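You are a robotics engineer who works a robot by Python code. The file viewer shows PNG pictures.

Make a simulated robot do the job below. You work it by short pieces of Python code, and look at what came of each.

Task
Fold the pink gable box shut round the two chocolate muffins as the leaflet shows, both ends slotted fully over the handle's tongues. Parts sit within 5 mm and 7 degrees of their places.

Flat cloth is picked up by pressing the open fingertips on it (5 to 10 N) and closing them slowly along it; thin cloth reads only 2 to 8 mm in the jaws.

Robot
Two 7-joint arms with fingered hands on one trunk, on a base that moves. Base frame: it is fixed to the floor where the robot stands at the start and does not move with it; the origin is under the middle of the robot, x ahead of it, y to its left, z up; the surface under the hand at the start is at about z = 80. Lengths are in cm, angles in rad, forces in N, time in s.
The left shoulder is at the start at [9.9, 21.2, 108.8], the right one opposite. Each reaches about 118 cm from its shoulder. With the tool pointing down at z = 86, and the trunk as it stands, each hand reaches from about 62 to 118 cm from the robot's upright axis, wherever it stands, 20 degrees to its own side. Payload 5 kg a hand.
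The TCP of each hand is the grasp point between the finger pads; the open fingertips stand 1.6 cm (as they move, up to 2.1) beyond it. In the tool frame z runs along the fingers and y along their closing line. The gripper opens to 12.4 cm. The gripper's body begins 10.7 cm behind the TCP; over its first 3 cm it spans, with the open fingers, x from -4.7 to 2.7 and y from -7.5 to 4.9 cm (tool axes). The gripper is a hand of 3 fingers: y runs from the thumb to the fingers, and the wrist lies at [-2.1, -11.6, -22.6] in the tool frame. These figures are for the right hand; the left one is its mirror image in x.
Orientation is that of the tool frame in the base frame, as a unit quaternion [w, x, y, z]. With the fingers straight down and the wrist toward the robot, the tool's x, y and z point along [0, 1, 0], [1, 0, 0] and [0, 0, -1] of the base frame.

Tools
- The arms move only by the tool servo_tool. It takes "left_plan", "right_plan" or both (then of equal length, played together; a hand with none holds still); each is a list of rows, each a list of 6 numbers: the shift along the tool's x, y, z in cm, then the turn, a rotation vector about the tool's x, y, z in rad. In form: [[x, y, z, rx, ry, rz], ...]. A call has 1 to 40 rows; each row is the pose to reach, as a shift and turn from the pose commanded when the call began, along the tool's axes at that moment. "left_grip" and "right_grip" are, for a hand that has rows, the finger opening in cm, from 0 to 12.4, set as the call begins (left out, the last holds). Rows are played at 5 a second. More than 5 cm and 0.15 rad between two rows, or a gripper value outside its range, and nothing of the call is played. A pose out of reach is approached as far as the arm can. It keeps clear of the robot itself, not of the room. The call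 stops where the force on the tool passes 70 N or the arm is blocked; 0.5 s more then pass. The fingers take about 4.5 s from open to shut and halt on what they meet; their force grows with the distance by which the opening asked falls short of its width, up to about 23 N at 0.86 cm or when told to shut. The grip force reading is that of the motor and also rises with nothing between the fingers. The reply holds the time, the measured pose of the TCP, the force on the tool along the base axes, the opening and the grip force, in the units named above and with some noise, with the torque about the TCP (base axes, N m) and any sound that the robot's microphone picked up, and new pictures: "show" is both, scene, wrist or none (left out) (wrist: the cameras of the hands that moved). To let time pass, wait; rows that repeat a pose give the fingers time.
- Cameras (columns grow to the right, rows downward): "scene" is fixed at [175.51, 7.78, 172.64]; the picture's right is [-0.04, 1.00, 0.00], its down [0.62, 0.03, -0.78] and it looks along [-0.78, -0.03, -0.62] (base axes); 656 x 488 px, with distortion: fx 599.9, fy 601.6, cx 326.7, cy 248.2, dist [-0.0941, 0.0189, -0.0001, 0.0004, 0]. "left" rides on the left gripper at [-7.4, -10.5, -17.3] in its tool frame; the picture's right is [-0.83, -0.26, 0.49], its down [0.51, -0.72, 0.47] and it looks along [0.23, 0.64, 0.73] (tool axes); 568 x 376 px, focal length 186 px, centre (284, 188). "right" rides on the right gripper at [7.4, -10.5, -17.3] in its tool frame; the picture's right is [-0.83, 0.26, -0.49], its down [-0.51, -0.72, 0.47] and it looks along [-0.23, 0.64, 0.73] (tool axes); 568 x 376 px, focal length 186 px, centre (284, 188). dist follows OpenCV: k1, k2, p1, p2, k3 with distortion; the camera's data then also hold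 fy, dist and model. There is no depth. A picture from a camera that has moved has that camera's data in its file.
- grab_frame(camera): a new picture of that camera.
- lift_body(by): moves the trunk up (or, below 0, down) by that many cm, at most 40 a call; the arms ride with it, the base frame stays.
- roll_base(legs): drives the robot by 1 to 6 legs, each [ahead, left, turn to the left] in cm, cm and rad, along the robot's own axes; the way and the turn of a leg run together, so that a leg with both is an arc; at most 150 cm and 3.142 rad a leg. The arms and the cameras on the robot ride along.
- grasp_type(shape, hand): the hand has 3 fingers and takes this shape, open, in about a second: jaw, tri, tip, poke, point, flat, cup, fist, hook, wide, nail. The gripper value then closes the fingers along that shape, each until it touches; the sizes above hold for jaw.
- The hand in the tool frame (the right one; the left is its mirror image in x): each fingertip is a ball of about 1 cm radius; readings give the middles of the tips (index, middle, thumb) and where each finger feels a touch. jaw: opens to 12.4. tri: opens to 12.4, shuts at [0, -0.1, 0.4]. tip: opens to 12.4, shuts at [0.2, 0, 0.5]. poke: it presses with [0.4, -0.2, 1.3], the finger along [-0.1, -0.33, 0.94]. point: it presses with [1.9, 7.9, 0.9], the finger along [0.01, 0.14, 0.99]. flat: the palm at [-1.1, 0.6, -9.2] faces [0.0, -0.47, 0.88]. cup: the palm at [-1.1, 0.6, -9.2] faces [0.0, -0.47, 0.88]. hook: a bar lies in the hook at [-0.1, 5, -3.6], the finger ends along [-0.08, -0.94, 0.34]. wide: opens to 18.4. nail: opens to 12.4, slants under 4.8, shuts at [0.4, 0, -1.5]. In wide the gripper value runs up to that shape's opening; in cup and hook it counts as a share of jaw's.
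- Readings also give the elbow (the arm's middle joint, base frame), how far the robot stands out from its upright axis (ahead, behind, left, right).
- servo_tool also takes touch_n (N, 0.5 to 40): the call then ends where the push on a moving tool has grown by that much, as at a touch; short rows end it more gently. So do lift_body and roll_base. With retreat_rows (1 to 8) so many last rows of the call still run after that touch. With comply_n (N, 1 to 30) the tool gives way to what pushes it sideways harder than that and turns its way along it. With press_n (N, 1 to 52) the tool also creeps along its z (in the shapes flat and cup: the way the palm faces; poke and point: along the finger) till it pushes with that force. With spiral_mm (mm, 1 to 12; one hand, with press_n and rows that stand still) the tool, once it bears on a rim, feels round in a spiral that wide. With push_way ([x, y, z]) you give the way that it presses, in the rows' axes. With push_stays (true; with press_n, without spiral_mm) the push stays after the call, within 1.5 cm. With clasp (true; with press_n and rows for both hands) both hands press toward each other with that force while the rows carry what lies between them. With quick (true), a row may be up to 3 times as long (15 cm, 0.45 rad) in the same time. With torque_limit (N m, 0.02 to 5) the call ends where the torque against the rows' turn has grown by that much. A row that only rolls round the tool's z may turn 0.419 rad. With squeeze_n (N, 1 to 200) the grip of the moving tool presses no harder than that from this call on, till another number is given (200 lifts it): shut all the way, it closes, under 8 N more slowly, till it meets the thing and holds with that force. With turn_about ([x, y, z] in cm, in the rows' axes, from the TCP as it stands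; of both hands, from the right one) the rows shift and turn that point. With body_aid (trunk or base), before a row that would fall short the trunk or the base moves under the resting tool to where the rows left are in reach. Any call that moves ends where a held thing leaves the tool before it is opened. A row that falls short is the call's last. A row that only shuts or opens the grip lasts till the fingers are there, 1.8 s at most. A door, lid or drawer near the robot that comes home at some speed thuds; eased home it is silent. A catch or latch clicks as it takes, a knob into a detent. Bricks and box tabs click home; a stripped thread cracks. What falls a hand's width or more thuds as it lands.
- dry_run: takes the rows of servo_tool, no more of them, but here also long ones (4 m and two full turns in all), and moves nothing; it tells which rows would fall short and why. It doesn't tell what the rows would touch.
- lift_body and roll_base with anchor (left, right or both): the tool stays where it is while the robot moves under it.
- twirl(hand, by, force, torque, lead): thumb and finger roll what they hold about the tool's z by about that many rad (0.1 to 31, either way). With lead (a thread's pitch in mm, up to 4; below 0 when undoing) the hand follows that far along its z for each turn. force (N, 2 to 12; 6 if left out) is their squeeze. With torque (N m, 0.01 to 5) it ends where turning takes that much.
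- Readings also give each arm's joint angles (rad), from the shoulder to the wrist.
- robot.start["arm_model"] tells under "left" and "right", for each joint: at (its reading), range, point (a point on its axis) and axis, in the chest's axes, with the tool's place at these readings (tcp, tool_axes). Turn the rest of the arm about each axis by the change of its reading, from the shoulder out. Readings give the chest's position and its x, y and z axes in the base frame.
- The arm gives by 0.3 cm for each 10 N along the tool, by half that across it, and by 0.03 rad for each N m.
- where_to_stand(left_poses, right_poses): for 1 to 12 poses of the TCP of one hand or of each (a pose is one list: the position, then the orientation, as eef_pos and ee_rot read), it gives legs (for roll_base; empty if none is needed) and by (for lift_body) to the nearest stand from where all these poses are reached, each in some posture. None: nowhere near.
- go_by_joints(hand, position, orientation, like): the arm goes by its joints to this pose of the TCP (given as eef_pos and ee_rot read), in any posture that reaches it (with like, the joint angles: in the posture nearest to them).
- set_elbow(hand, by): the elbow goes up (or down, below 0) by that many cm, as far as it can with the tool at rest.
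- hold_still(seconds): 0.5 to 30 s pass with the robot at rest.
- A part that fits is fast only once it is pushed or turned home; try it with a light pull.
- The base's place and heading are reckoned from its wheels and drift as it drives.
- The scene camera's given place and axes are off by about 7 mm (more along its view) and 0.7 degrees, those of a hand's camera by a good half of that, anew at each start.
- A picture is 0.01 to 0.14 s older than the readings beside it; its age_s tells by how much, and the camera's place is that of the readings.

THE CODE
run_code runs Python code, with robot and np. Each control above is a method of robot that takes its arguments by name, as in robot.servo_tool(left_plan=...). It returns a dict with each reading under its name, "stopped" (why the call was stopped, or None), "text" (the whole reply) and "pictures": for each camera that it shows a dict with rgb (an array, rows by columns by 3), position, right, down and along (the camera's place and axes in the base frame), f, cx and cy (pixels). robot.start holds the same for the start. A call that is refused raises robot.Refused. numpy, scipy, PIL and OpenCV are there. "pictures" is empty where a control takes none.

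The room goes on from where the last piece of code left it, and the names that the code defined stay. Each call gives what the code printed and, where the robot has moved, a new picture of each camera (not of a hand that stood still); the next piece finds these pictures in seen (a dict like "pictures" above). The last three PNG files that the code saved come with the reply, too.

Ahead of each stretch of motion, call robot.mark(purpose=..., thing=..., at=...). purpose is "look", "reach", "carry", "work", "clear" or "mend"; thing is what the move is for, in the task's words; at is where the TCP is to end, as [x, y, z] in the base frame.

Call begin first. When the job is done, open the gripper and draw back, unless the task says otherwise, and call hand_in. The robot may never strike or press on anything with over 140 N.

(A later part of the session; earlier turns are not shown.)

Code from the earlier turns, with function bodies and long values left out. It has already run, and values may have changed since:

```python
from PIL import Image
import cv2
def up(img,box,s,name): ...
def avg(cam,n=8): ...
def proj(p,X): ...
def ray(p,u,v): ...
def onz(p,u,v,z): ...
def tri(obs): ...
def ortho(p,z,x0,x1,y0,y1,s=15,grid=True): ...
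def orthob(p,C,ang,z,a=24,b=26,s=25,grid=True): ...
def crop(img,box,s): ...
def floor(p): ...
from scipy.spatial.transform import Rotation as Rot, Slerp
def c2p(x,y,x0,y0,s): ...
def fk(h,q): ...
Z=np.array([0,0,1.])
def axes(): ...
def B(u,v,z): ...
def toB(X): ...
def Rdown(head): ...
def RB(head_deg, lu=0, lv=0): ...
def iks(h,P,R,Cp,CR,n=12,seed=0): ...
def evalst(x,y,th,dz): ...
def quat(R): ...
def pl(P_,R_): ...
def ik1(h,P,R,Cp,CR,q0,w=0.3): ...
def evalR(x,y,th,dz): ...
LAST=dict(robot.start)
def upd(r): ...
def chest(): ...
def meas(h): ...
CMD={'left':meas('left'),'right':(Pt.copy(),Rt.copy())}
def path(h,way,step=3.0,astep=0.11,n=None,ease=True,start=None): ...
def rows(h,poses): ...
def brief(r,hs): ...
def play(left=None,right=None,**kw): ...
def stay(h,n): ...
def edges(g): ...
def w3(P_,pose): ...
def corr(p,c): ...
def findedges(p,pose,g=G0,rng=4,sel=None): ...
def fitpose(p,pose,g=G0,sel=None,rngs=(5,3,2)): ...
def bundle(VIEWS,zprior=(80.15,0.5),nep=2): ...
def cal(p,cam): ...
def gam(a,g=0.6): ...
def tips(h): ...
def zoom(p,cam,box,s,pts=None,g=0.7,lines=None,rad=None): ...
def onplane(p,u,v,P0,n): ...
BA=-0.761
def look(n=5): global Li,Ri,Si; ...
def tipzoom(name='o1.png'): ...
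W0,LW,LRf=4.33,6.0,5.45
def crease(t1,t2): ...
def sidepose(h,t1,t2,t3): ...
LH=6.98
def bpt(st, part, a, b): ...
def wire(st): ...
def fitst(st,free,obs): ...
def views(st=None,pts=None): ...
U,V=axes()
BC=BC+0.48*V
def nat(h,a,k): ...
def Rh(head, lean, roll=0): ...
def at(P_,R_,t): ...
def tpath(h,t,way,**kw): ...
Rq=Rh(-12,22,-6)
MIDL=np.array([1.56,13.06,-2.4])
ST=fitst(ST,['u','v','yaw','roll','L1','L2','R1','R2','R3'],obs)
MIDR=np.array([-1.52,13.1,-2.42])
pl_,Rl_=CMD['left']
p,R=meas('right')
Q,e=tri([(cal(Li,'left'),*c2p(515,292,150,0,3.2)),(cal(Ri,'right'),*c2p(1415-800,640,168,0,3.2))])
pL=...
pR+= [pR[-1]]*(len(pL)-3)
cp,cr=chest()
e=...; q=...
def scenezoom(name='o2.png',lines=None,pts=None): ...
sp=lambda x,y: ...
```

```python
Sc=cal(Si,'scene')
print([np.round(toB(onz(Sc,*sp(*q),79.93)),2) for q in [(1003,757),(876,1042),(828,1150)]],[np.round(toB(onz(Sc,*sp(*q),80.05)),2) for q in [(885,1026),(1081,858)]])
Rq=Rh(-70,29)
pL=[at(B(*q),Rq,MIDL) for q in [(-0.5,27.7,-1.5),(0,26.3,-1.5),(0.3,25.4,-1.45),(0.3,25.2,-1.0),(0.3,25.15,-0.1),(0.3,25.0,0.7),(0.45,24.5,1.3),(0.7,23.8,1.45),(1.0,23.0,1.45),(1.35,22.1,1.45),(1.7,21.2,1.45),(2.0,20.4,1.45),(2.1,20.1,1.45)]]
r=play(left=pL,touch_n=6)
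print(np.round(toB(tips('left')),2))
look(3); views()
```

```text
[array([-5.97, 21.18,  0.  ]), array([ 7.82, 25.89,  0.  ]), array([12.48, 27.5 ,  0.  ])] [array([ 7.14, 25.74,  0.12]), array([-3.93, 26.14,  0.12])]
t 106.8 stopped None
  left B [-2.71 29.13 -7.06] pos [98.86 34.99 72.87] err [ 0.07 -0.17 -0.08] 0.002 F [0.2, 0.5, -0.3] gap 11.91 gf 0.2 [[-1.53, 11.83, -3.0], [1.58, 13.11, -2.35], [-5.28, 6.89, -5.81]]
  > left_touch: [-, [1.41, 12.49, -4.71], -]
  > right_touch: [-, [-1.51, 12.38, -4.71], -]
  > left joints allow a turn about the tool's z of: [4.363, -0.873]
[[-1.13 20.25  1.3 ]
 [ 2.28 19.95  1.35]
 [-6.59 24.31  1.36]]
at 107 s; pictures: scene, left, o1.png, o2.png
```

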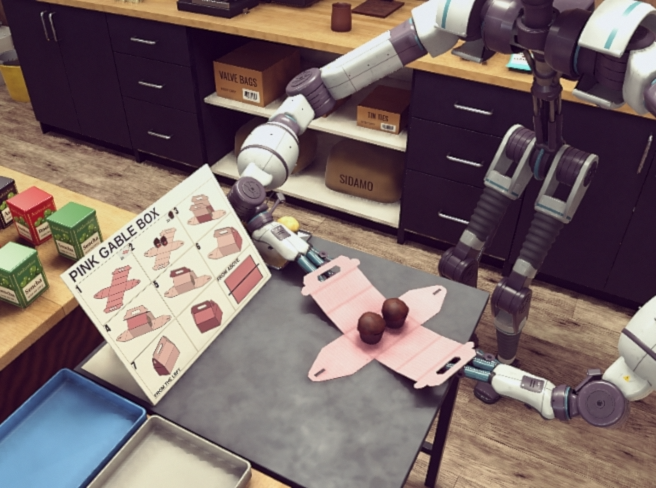

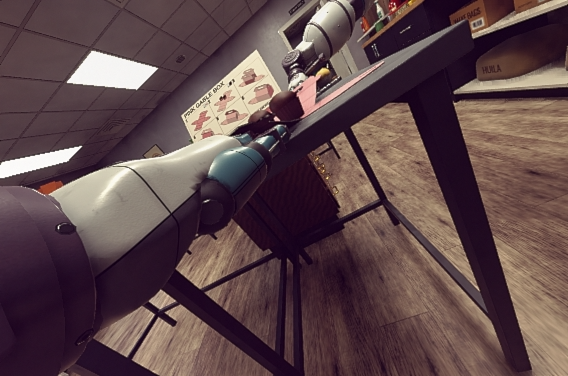

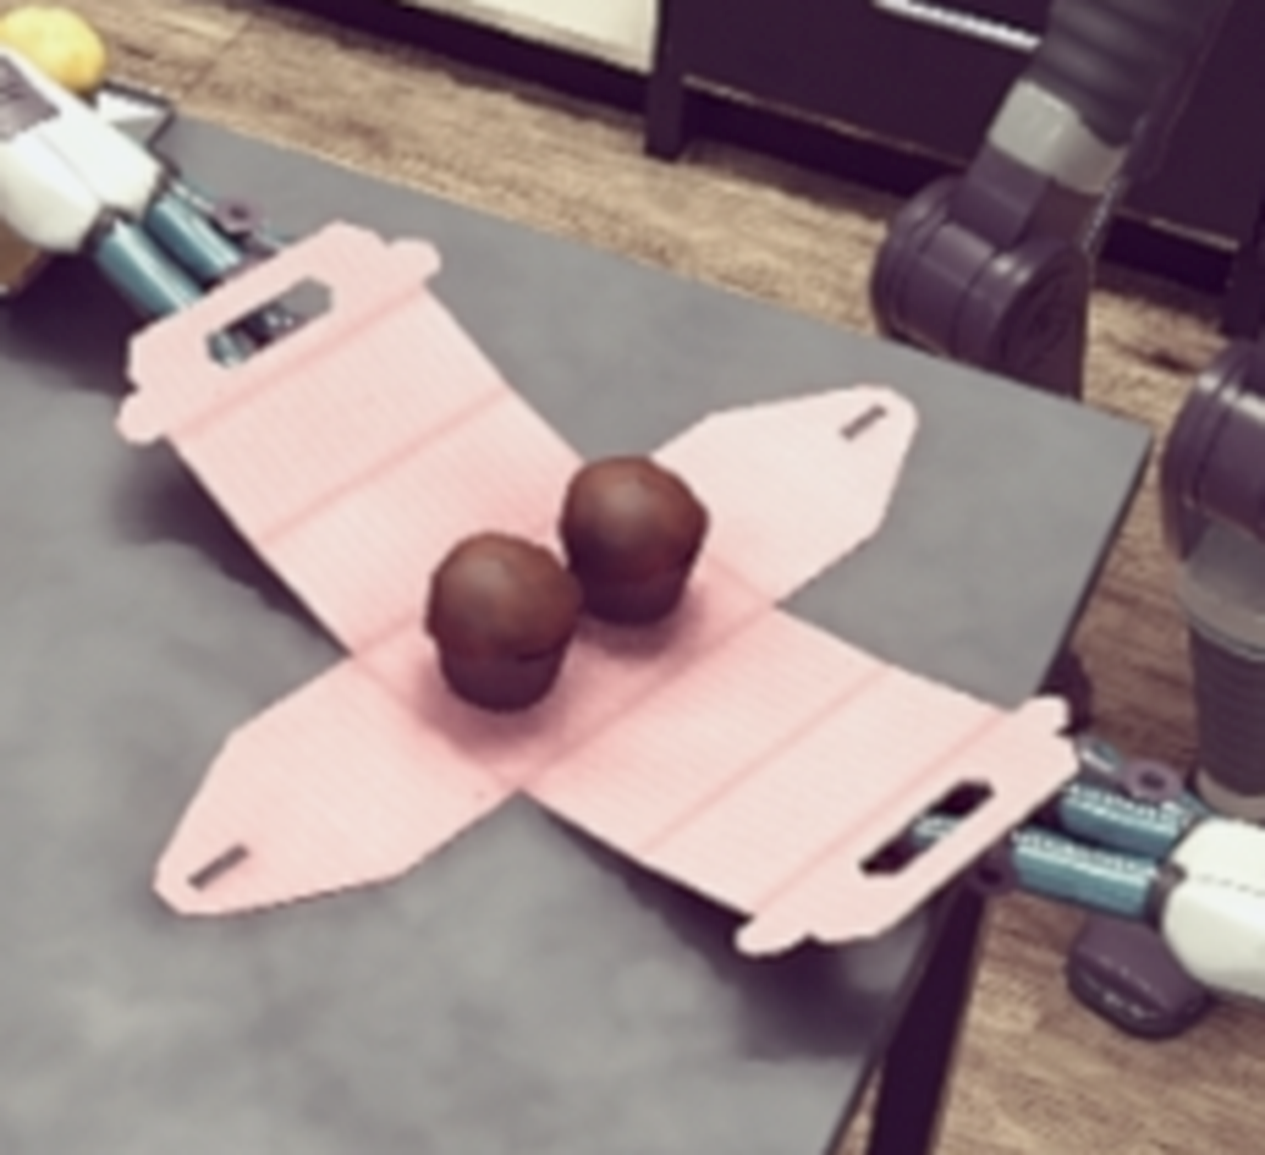

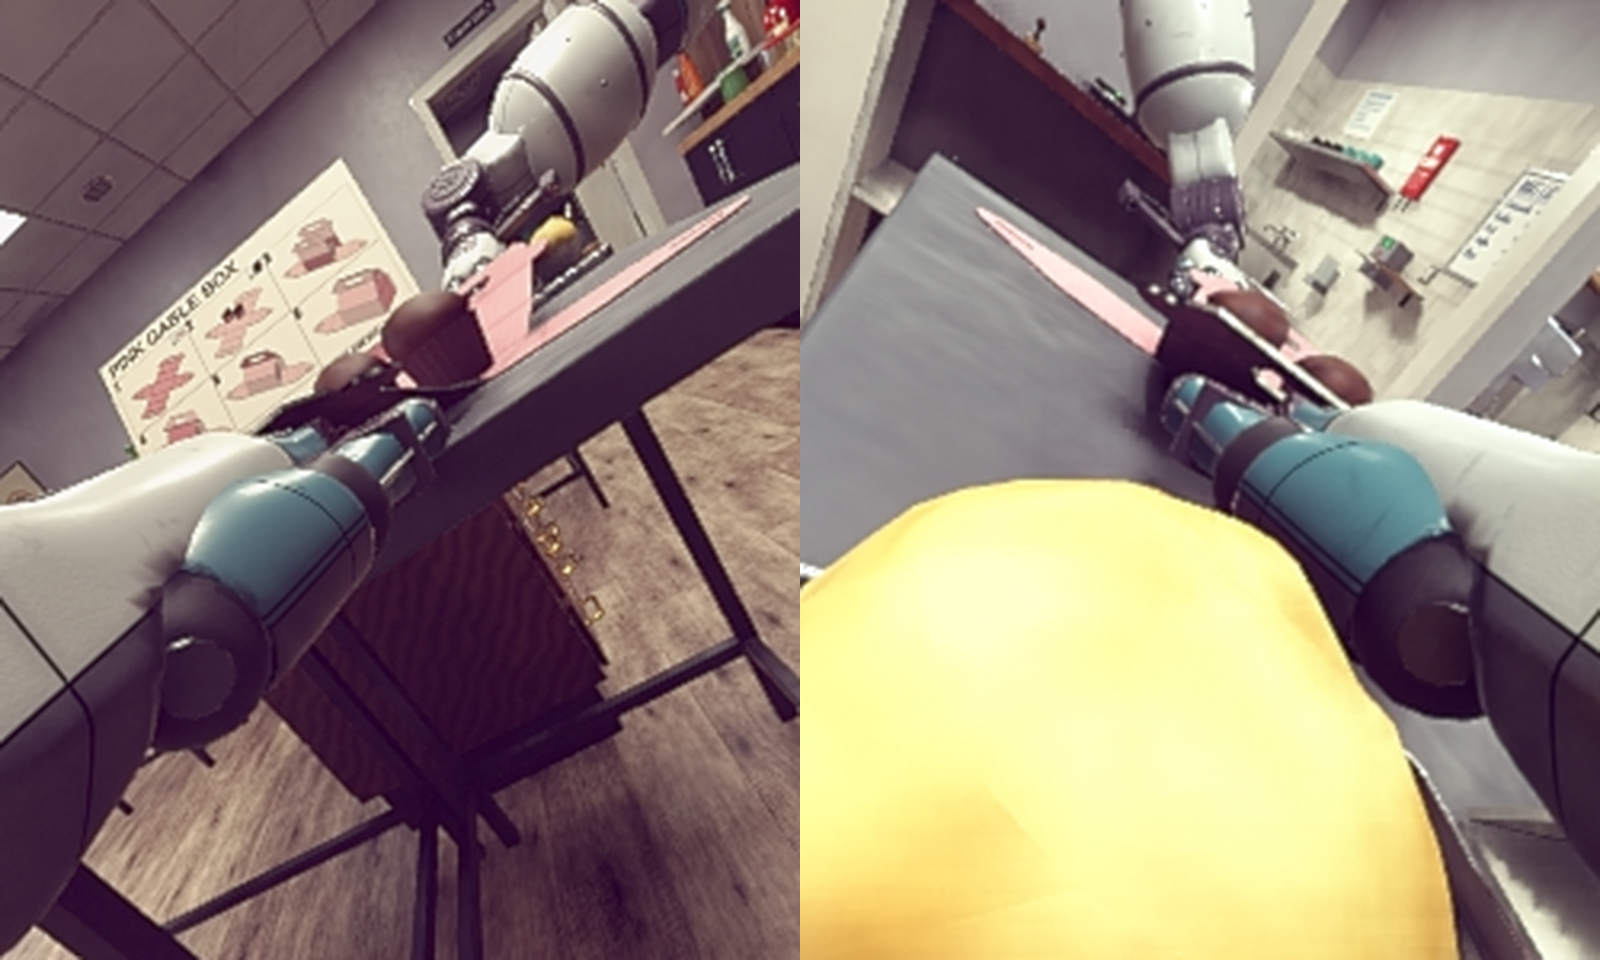

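```python
Sc=cal(Si,'scene')
obs=[(Sc,('base',LH,4.43),sp(520,791)),(Sc,('base',LH,-4.43),sp(351,657)),(Sc,('base',-LH,4.43),sp(776,603)),(Sc,('EF',0,10.6),sp(219,867)),(Sc,('EN',0,10.6),sp(863,422)),
(Sc,('L3',LH,0.45),sp(754,915)),(Sc,('L3',-LH,0.45),sp(1009,709)),(Sc,('L1',LH,LW),sp(640,859)),(Sc,('L1',-LH,LW),sp(890,667)),(Sc,('R1',LH,LW),sp(257,546)),(Sc,('R1',-LH,LW),sp(506,385)),(Sc,('R3',LH,0.45),sp(164,434)),(Sc,('R3',-LH,0.45),sp(421,279)),(Sc,('R3',0,2.2),sp(270,322)),(Sc,('L3',0,2.2),sp(927,827))]
ST.update(z=0,roll=0); ST=fitst(ST,['u','v','yaw','L1','L2','L3','R1','R2','R3'],obs)
def recentre():
    global BC,BA,U,V
    BC=B(ST['u'],ST['v'],0); BA+=np.radians(ST['yaw']); ST.update(u=0,v=0,yaw=0); U,V=axes(); print('box',np.round(BC,2),round(BA,3))
recentre()
print(np.round(toB(tips('left')),2),np.round(toB(tips('right')),2))
def ball(t1,t2,d,r=1.15):
    a,b=np.radians([t1,t2]); return W0+LW*np.cos(a)+d*np.cos(b)+r*np.sin(b),0.1+LW*np.sin(a)+d*np.sin(b)-r*np.cos(b)
uL=toB(tips('left'))[1,0]; uR=toB(tips('right'))[1,0]
steps=[(17,22,4.7),(25,31,5.2),(35,42,5.1),(45,53,4.95),(52,61,4.85)]
wl=[];wr=[]
for (a,b,d),(hd,ln) in zip(steps,[(91,21),(90,24),(86,25),(81,26),(78,27)]):
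    v,z=ball(a,b,d); wl.append((B(uL,v,z),Rh(-68,29))); wr.append((B(uR,-v,z),Rh(hd,ln))); print(round(v,2),round(z,2))
robot.mark(purpose='work',thing='sides of the pink gable box',at=at(B(uR,-4.3,10.5),Rh(70,29),MIDR)[0].tolist())
pL=tpath('left',MIDL,wl,n=12); pR=tpath('right',MIDR,wr,n=12,astep=1)
r=play(left=pL+pL[-1:]*2,right=pR+pR[-1:]*2)
def FB(r):
    for h in('left','right'):
        f=np.array(r.get(h+'_mean force',r[h+'_wrist_force'])); print(h,'F box',np.round([f@U,f@V,f[2]],2))
FB(r)
look(3); ST.update(L1=52,L2=61,L3=61,R1=52,R2=61,R3=61); views(ST)
```

```text
{'u': 1.1, 'v': 5.46, 'z': 0.0, 'yaw': -2.28, 'roll': 0.0, 'pitch': 0.0, 'L1': 10.21, 'L2': 21.43, 'L3': 14.73, 'R1': 16.58, 'R2': 22.42, 'R3': 23.68, 'EF': 0.0, 'EN': 0.0} res [-0.2 -0.7  0.7 -0.2 -1.   0.5  0.3  0.2 -0.3  0.4  0.7 -0.5  0.4  0.2
 -0.7  0.1 -0.3  0.2 -0.1 -0.   0.6  0.3  0.2 -0.4 -0.3  0.3 -0.1 -0.
  0.1  0. ]
box [85.29 15.23 79.93] -0.801
[[-2.81 14.68  1.3 ]
 [ 0.61 14.53  1.35]
 [-8.43 18.53  1.36]] [[ -0.97 -15.23   2.22]
 [  2.07 -13.81   2.1 ]
 [ -4.29 -20.86   3.35]]
14.86 2.55
14.82 4.33
13.8 6.1
12.47 7.6
11.38 8.51
t 110.1 stopped None
  left B [-4.45 20.33  0.08] pos [96.79 32.58 80.01] err [ 0.18 -0.15 -0.  ] 0.003 F [1.3, 1.1, -0.5] gap 0.01 gf 0.1 [[-1.64, 11.96, -3.17], [1.53, 13.02, -2.5], [-5.28, 6.89, -5.81]]
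  right B [ -1.7  -21.6    0.25] pos [68.6   1.41 80.18] err [-0.21 -0.07 -0.16] 0.005 F [-0.2, 0.5, -1.5] gap 11.92 gf 0.1 [[1.6, 11.85, -2.98], [-1.47, 12.99, -2.32], [5.04, 6.96, -5.85]]
  > left_touch: [-, [0.86, 14.16, -2.2], -]
  > right_touch: [-, [-0.86, 14.11, -2.18], -]
  > left joints allow a turn about the tool's z of: [6.283, -3.665]
  > right joints allow a turn about the tool's z of: [0.349, -2.443]
left F box [ 0.15  0.68 -0.46]
right F box [ 0.08 -0.77 -0.39]
at 110 s; pictures: scene, right, left, o1.png, o2.png
```

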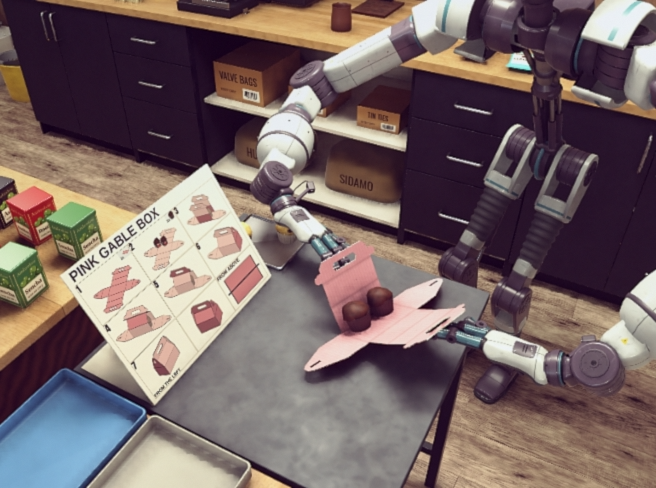

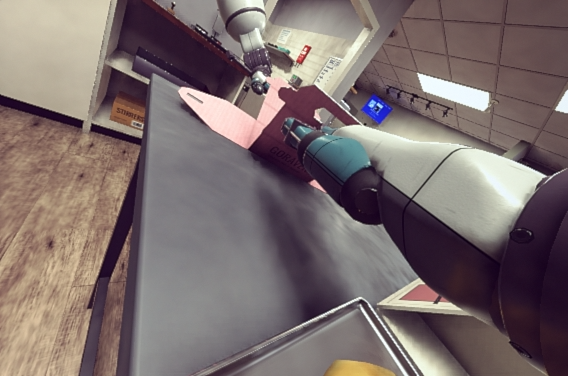

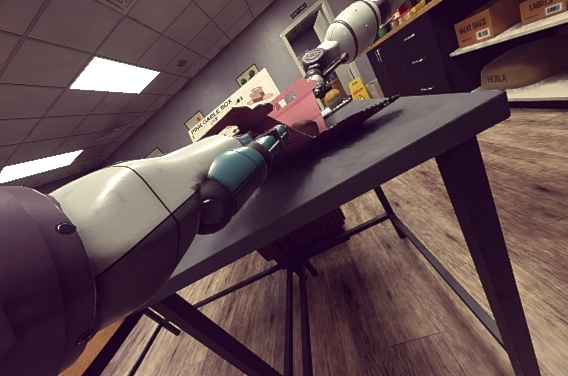

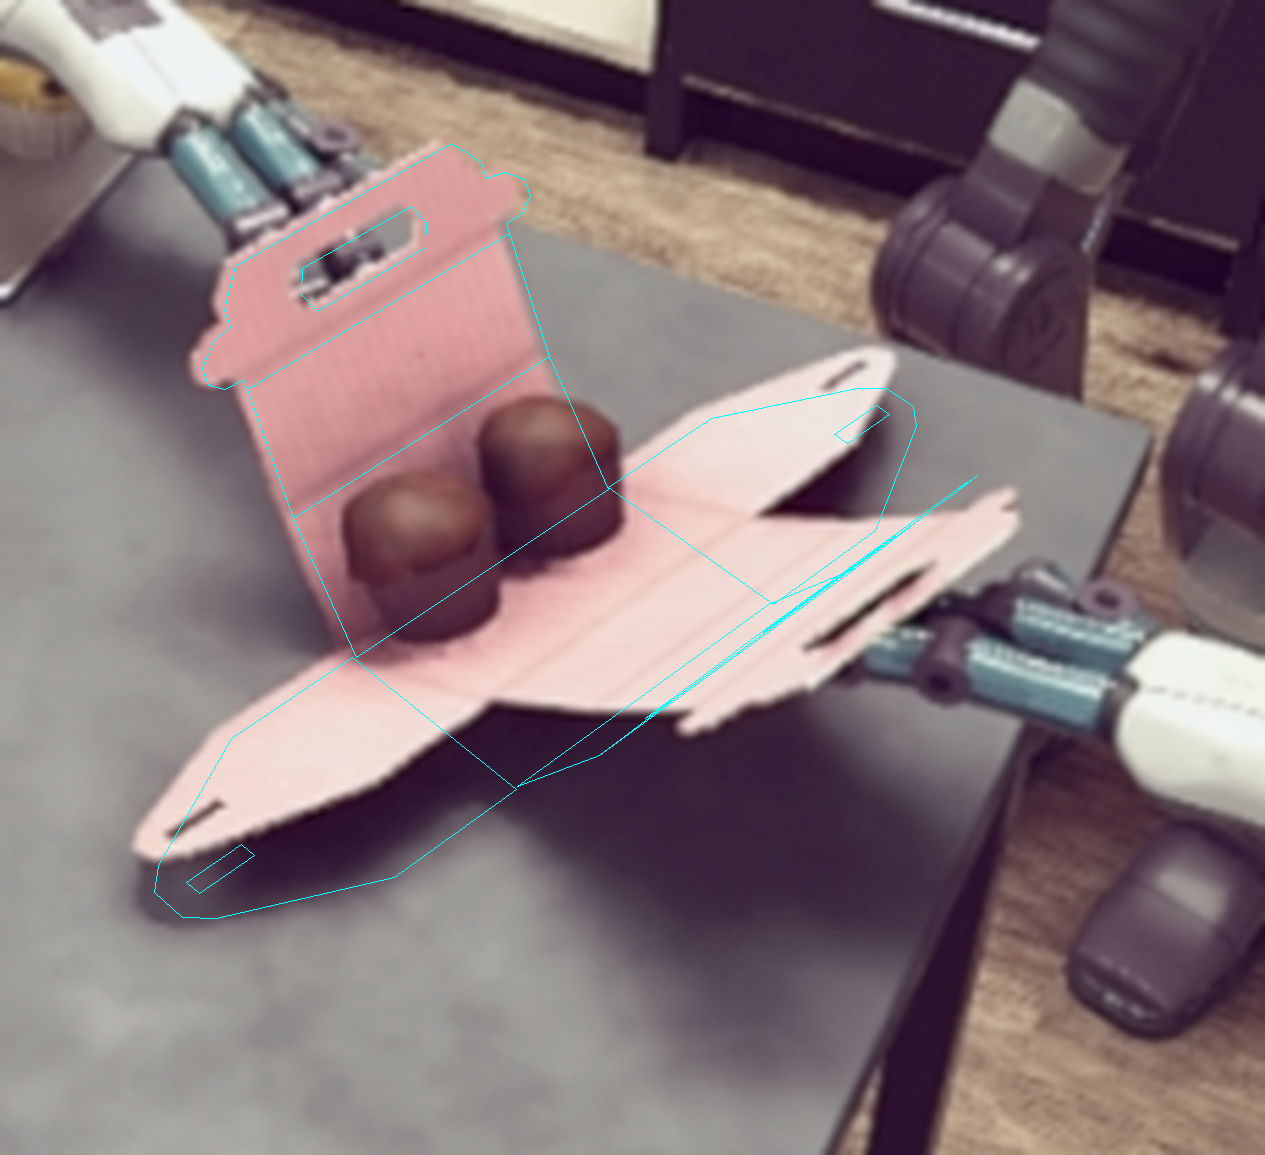

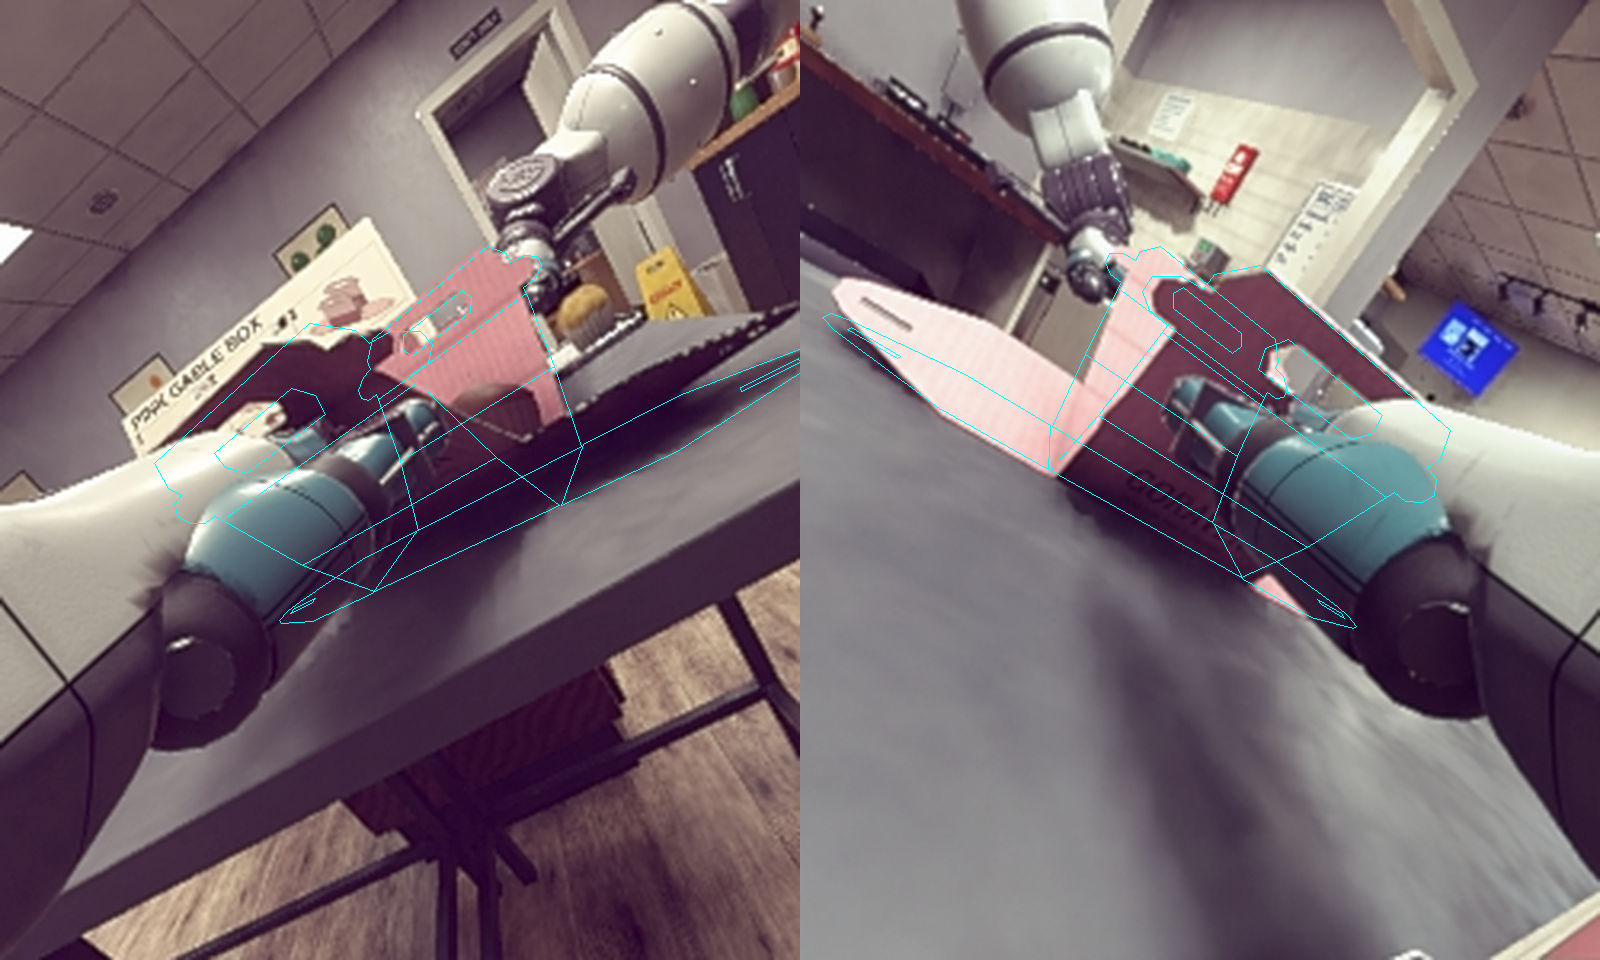

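```python
Sc=cal(Si,'scene')
obs=[(Sc,('base',LH,4.43),sp(491,702)),(Sc,('base',LH,-4.43),sp(341,658)),(Sc,('base',-LH,4.43),sp(755,515)),(Sc,('EF',0,10.6),sp(196,819)),(Sc,('EN',0,10.6),sp(845,376)),
(Sc,('L1',LH,LW),sp(595,712)),(Sc,('R1',LH,LW),sp(283,518)),(Sc,('R1',-LH,LW),sp(542,354)),(Sc,('R3',LH,0.45),sp(233,381)),(Sc,('R3',-LH,0.45),sp(499,222)),(Sc,('R3',0,2.2),sp(356,258)),(Sc,('L3',0,2.2),sp(870,608))]
robot.mark(purpose='mend',thing='floor of the pink gable box',at=at(B(uL,14.8,1.8),Rh(-68,29),MIDL)[0].tolist())
pL=tpath('left',MIDL,[(B(uL,13.2,5.8),Rh(-68,29)),(B(uL,14.3,3.2),Rh(-68,29)),(B(uL,14.6,1.7),Rh(-68,29))],n=10)
pR=stay('right',4)+tpath('right',MIDR,[(B(uR,-13.5,7.8),Rh(78,27))],n=6)
r=play(left=pL,right=pR)
ST.update(roll=22,z=1.6,L1=15,L2=20,L3=20,R1=75,R2=82,R3=82); _=fitst(ST,['u','v','z','yaw','roll','L1','L2','R1','R2','R3'],obs)
look(3); views()
```

```text
t 112.6 stopped None
  left B [-4.55 23.42 -6.81] pos [98.94 34.8  73.12] err [ 0.02 -0.17 -0.08] 0.003 F [-0.3, 0.6, -0.4] gap 0.01 gf 0.0 [[-1.59, 11.87, -3.04], [1.52, 13.13, -2.34], [-5.28, 6.89, -5.81]]
  right B [ -1.54 -23.69  -0.34] pos [67.22 -0.16 79.59] err [-0.06 -0.16 -0.04] 0.006 F [0.5, -0.7, 0.7] gap 11.92 gf 0.1 [[1.6, 11.85, -2.98], [-1.56, 12.9, -2.11], [5.04, 6.96, -5.85]]
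  > left joints allow a turn about the tool's z of: [4.363, -0.873]
  > right joints allow a turn about the tool's z of: [0.349, -2.443]
{'u': 0.49, 'v': -0.74, 'z': 2.15, 'yaw': -0.06, 'roll': 27.62, 'pitch': 0.0, 'L1': 5.43, 'L2': 9.16, 'L3': 20.0, 'R1': 82.22, 'R2': 89.34, 'R3': 88.76, 'EF': 0.0, 'EN': 0.0} res [ 0.  -1.   0.  -0.2 -1.1  0.4 -0.   0.8  0.2  1.1  0.2 -0.   0.  -0.1
 -0.2  0.3  0.2 -0.6 -0.1 -0.   0.  -0.3  0.6 -0.2]
at 113 s; pictures: scene, right, left, o1.png, o2.png
```

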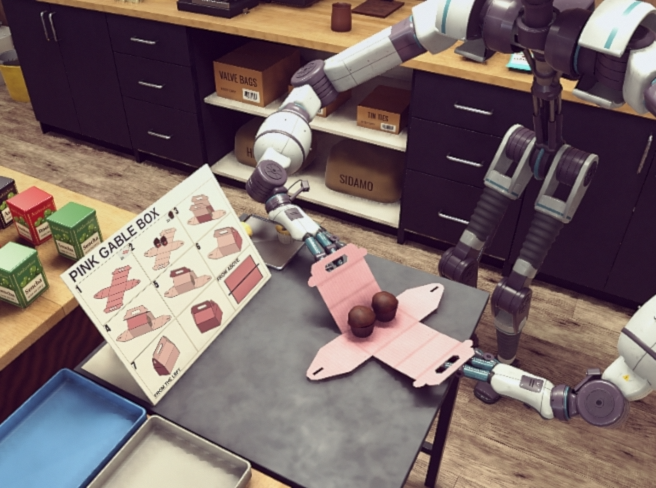

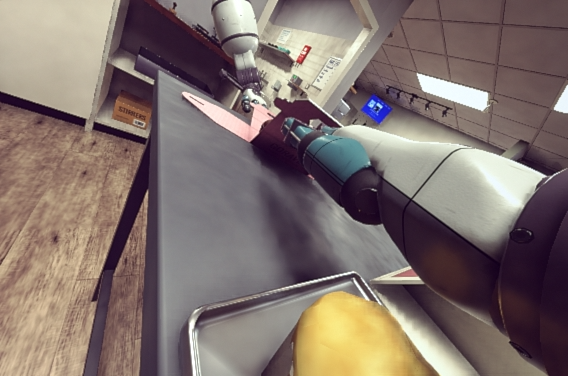

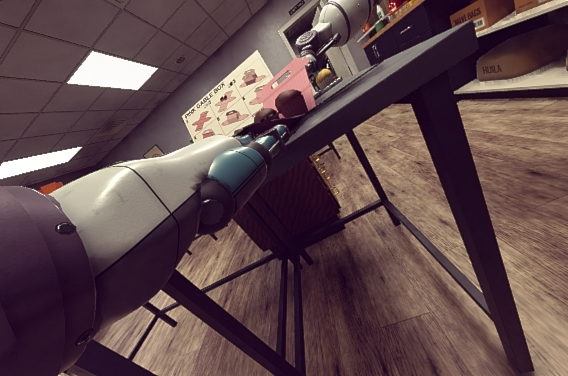

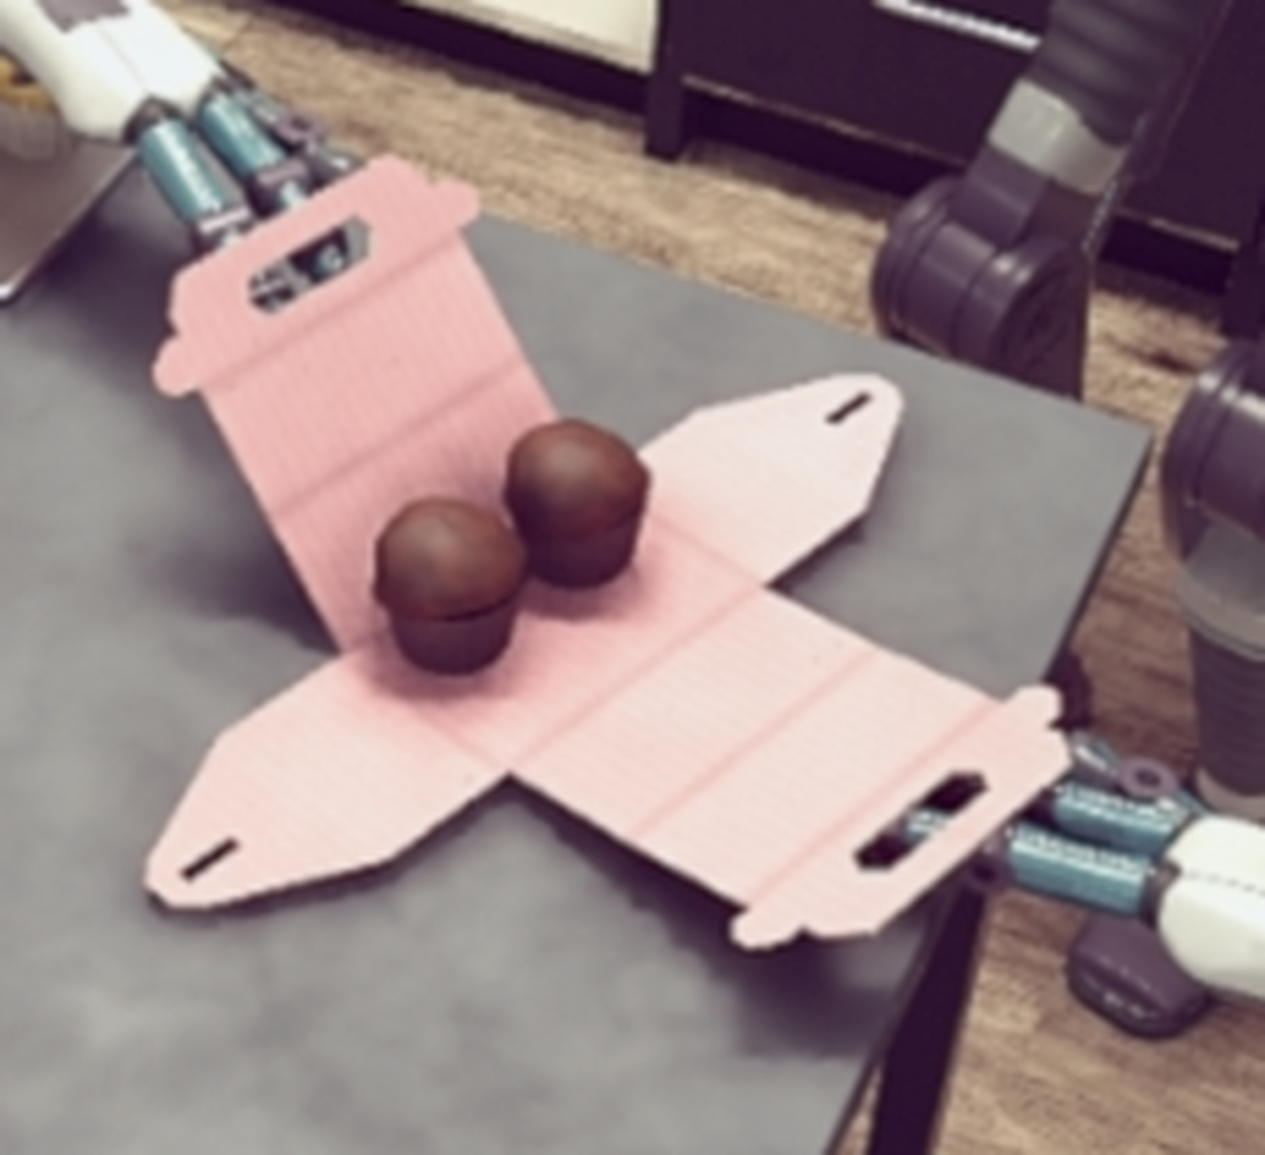

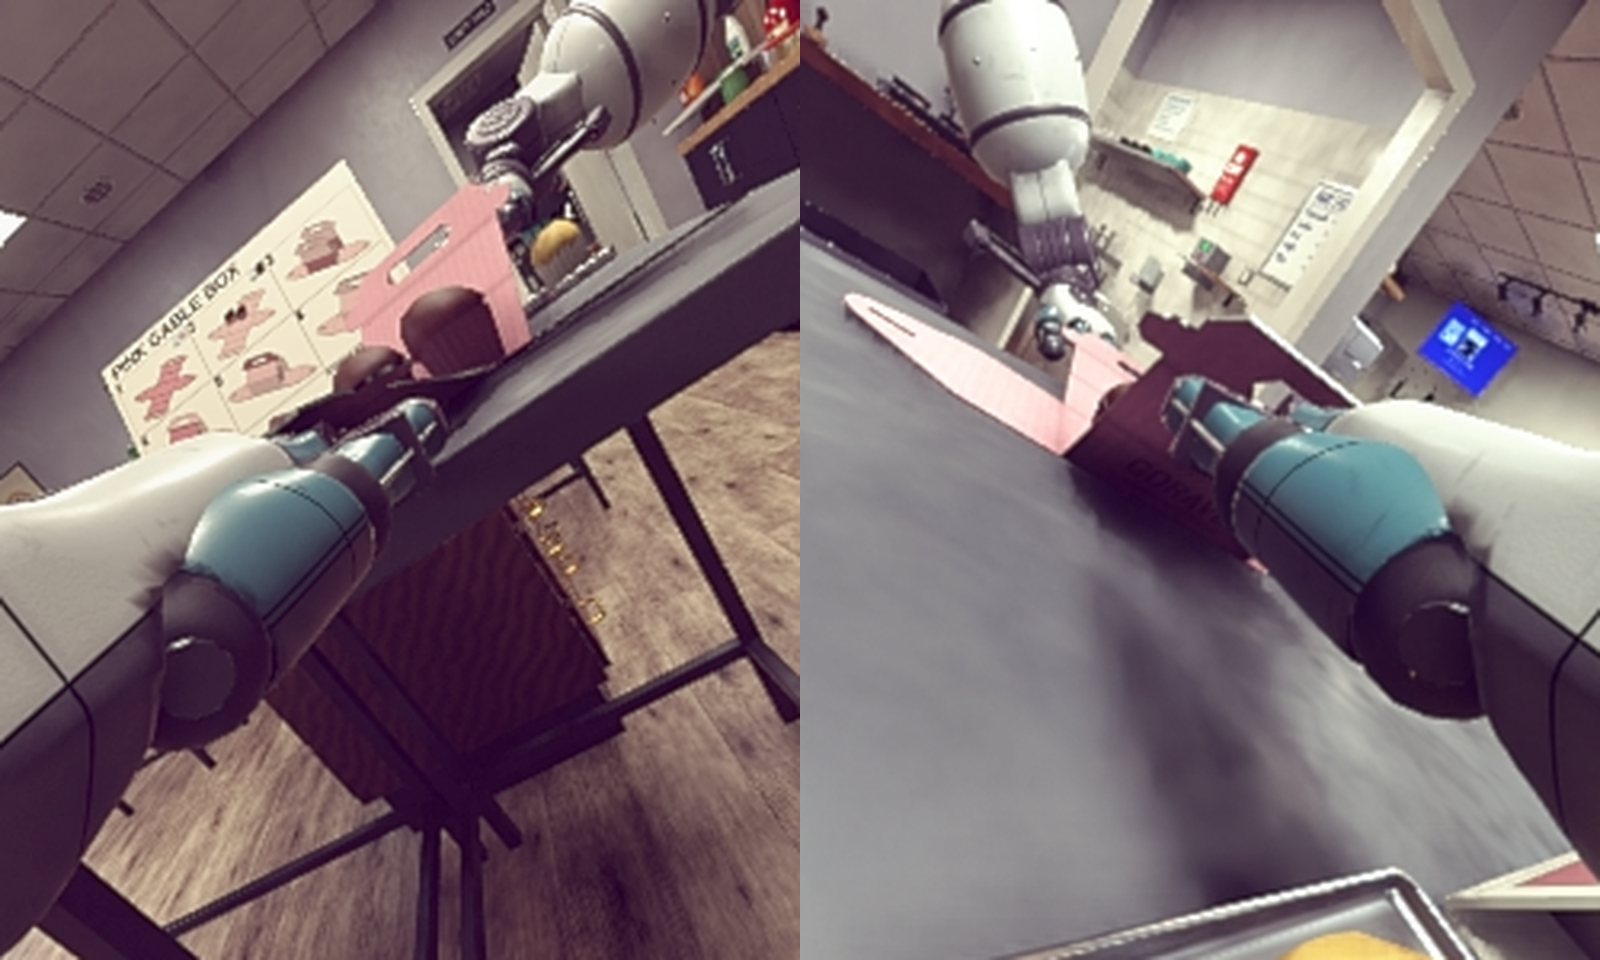

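```python
Sc=cal(Si,'scene')
obs=[(Sc,('base',LH,4.43),sp(510,773)),(Sc,('base',LH,-4.43),sp(341,655)),(Sc,('base',-LH,4.43),sp(764,586)),(Sc,('EF',0,10.6),sp(210,860)),(Sc,('EN',0,10.6),sp(849,408)),
(Sc,('L1',LH,LW),sp(626,843)),(Sc,('L1',-LH,LW),sp(878,648)),(Sc,('L3',LH,0.45),sp(748,908)),(Sc,('L3',-LH,0.45),sp(1003,700)),(Sc,('R1',LH,LW),sp(270,523)),(Sc,('R1',-LH,LW),sp(528,361)),(Sc,('R3',LH,0.45),sp(197,388)),(Sc,('R3',-LH,0.45),sp(461,229)),(Sc,('R3',0,2.2),sp(309,267)),(Sc,('L3',0,2.2),sp(921,820))]
ST.update(roll=4,z=0.3,L1=8,L2=12,L3=12,R1=48,R2=50,R3=50); ST=fitst(ST,['u','v','z','yaw','roll','L1','L2','R1','R2','R3'],obs)
# muffin silhouette model: fit its place on the floor panel
PROF=[(2.05,0),(2.6,3.3),(2.82,3.7),(2.7,4.4),(2.2,5.1),(1.3,5.6),(0.3,5.8)]
def muffin_hull(pc,st,a,b):
    Rb=Rot.from_euler('ZYX',[st['yaw'],st['pitch'],st['roll']],degrees=True)
    th=np.linspace(0,2*np.pi,24,endpoint=False)
    q=np.concatenate([np.stack([a+r_*np.cos(th),b+r_*np.sin(th),np.full(24,z_+0.05)],1) for r_,z_ in PROF])
    q=Rb.apply(q)+[st['u'],st['v'],st['z']+0.15]; U,V=axes()
    return cv2.convexHull(proj(pc,BC+q@np.stack([U,V,Z])).astype(np.float32))[:,0]
def fitmuffins(p,st,x0,box=(325,280,425,360),name='o3.png'):
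    pc=cal(p,'scene'); s=8; im=crop(p['rgb'],box,s).astype(float)
    m=np.clip((150-im[...,0])/50,0,1); m=np.maximum(m,np.clip((125-im[...,1])/30,0,1)*np.clip((175-im[...,0])/25,0,1)*(im[...,0]-im[...,2]>35)*(im[...,1]>=im[...,2]-2))
    def hulls(x): return [((muffin_hull(pc,st,x[2*i],x[2*i+1])-box[:2]+0.5)*s).astype(np.int32) for i in range(2)]
    def sc(x):
        k=np.zeros(m.shape,np.uint8)
        for h in hulls(x): cv2.fillConvexPoly(k,h,1)
        return -((2*m-1)*k).sum()
    from scipy.optimize import minimize
    x=minimize(sc,x0,method='Nelder-Mead',options=dict(initial_simplex=np.vstack([x0,np.array(x0)+0.5*np.eye(4)]),xatol=0.01)).x
    o=np.ascontiguousarray(im.astype(np.uint8)); cv2.polylines(o,hulls(x),True,(0,255,0),1); Image.fromarray(o).save(name); return np.round(x,2)
print(fitmuffins(Si,ST,[3.4,-1,-3.5,-1]))
views(ST)
```

```text
{'u': 0.42, 'v': -0.26, 'z': 0.56, 'yaw': 0.35, 'roll': 6.4, 'pitch': 0.0, 'L1': 3.54, 'L2': 9.04, 'L3': 12.0, 'R1': 51.41, 'R2': 52.84, 'R3': 44.11, 'EF': 0.0, 'EN': 0.0} res [-0.4 -0.6  0.3  0.4 -0.7  0.1 -0.2  0.3  0.1  1.1  0.1 -0.1  0.2  0.2
  0.6 -0.2  0.3  0.5  0.1 -0.4 -0.4 -0.4  0.3 -0.6 -0.4  0.1 -0.   0.
 -0.  -0.4]
[ 3.5  -1.99 -2.93 -1.63]
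at 113 s; pictures: o3.png, o1.png, o2.png
```

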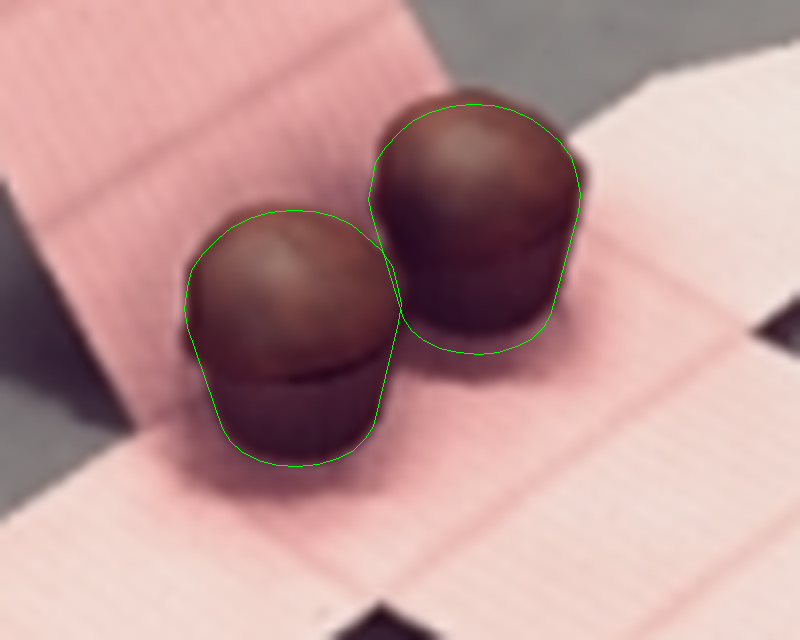

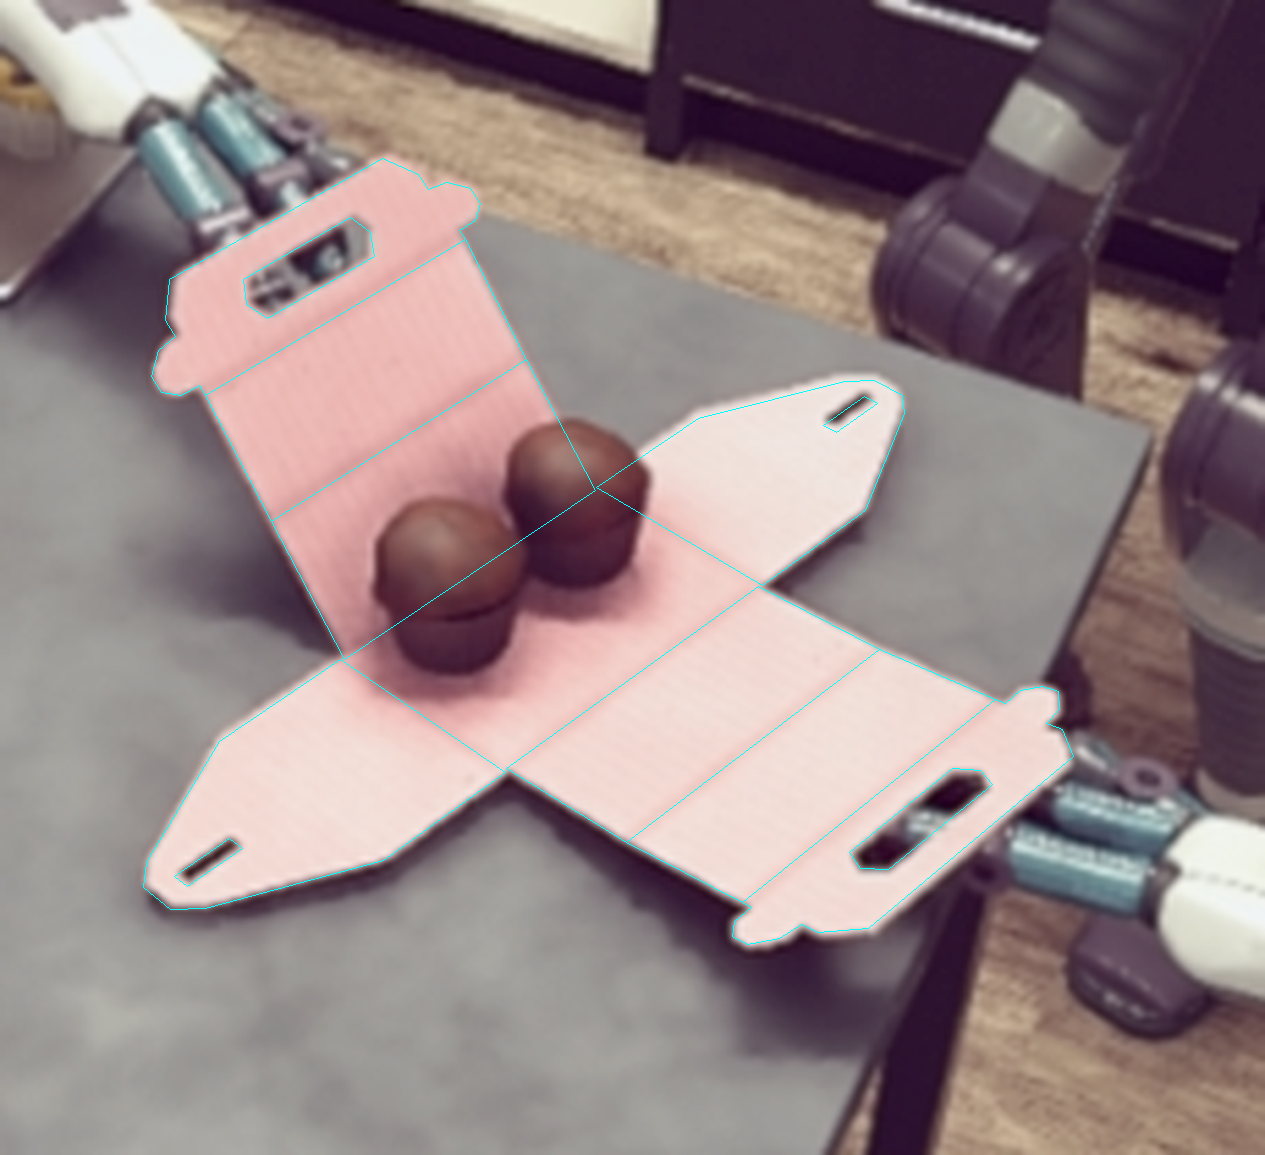

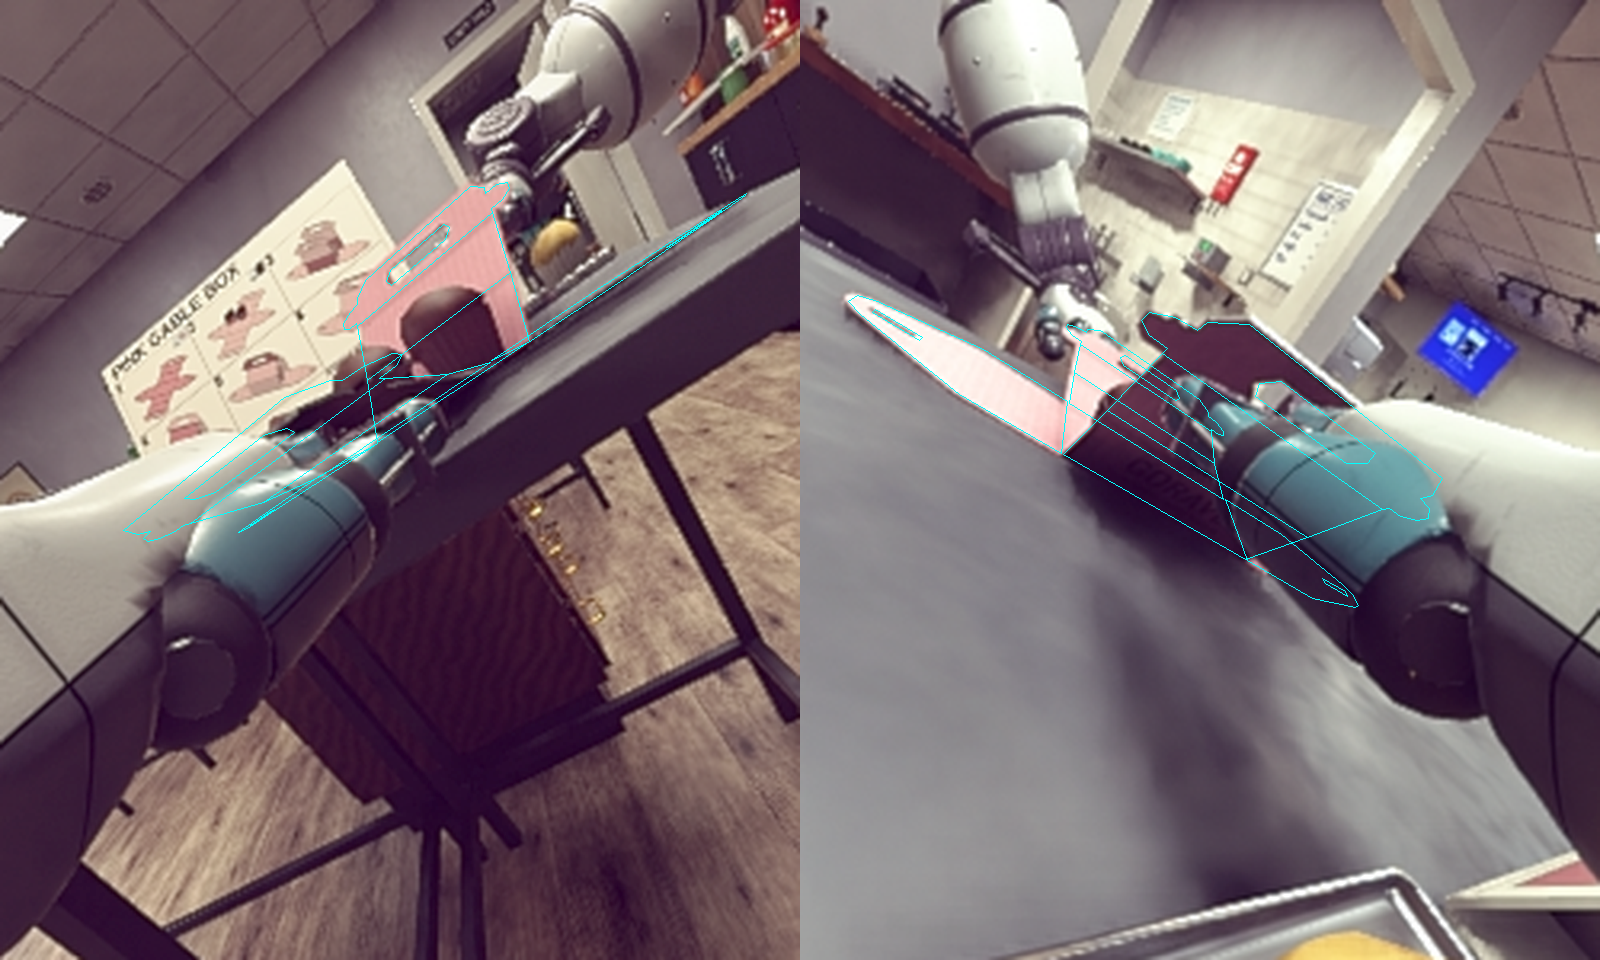

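```python
ST.update(u=0.4,v=-0.25); recentre()
uL=toB(tips('left'))[1,0]
Rr=Rh(42,6)
robot.mark(purpose='reach',thing='floor of the pink gable box',at=at(B(-8.8,1.2,1.2),Rr,MIDR)[0].tolist())
pR=tpath('right',MIDR,[(B(0,-15.3,6.8),Rh(76,24)),(B(-4,-16,6.3),Rh(72,21))],n=5,ease=False)
r=play(right=pR)
look(3); views(ST)
```

```text
box [85.39 14.77 79.93] -0.795
t 114.2 stopped None
  right B [ -9.02 -26.48  -0.47] pos [60.18  2.65 79.46] err [-0.15 -0.05  0.18] 0.006 F [-0.1, -1.4, -0.5] gap 11.92 gf 0.0 [[1.7, 11.88, -3.07], [-1.56, 13.05, -2.38], [5.04, 6.96, -5.85]]
  > right joints allow a turn about the tool's z of: [0.175, -2.793]
at 114 s; pictures: scene, right, o1.png, o2.png
```

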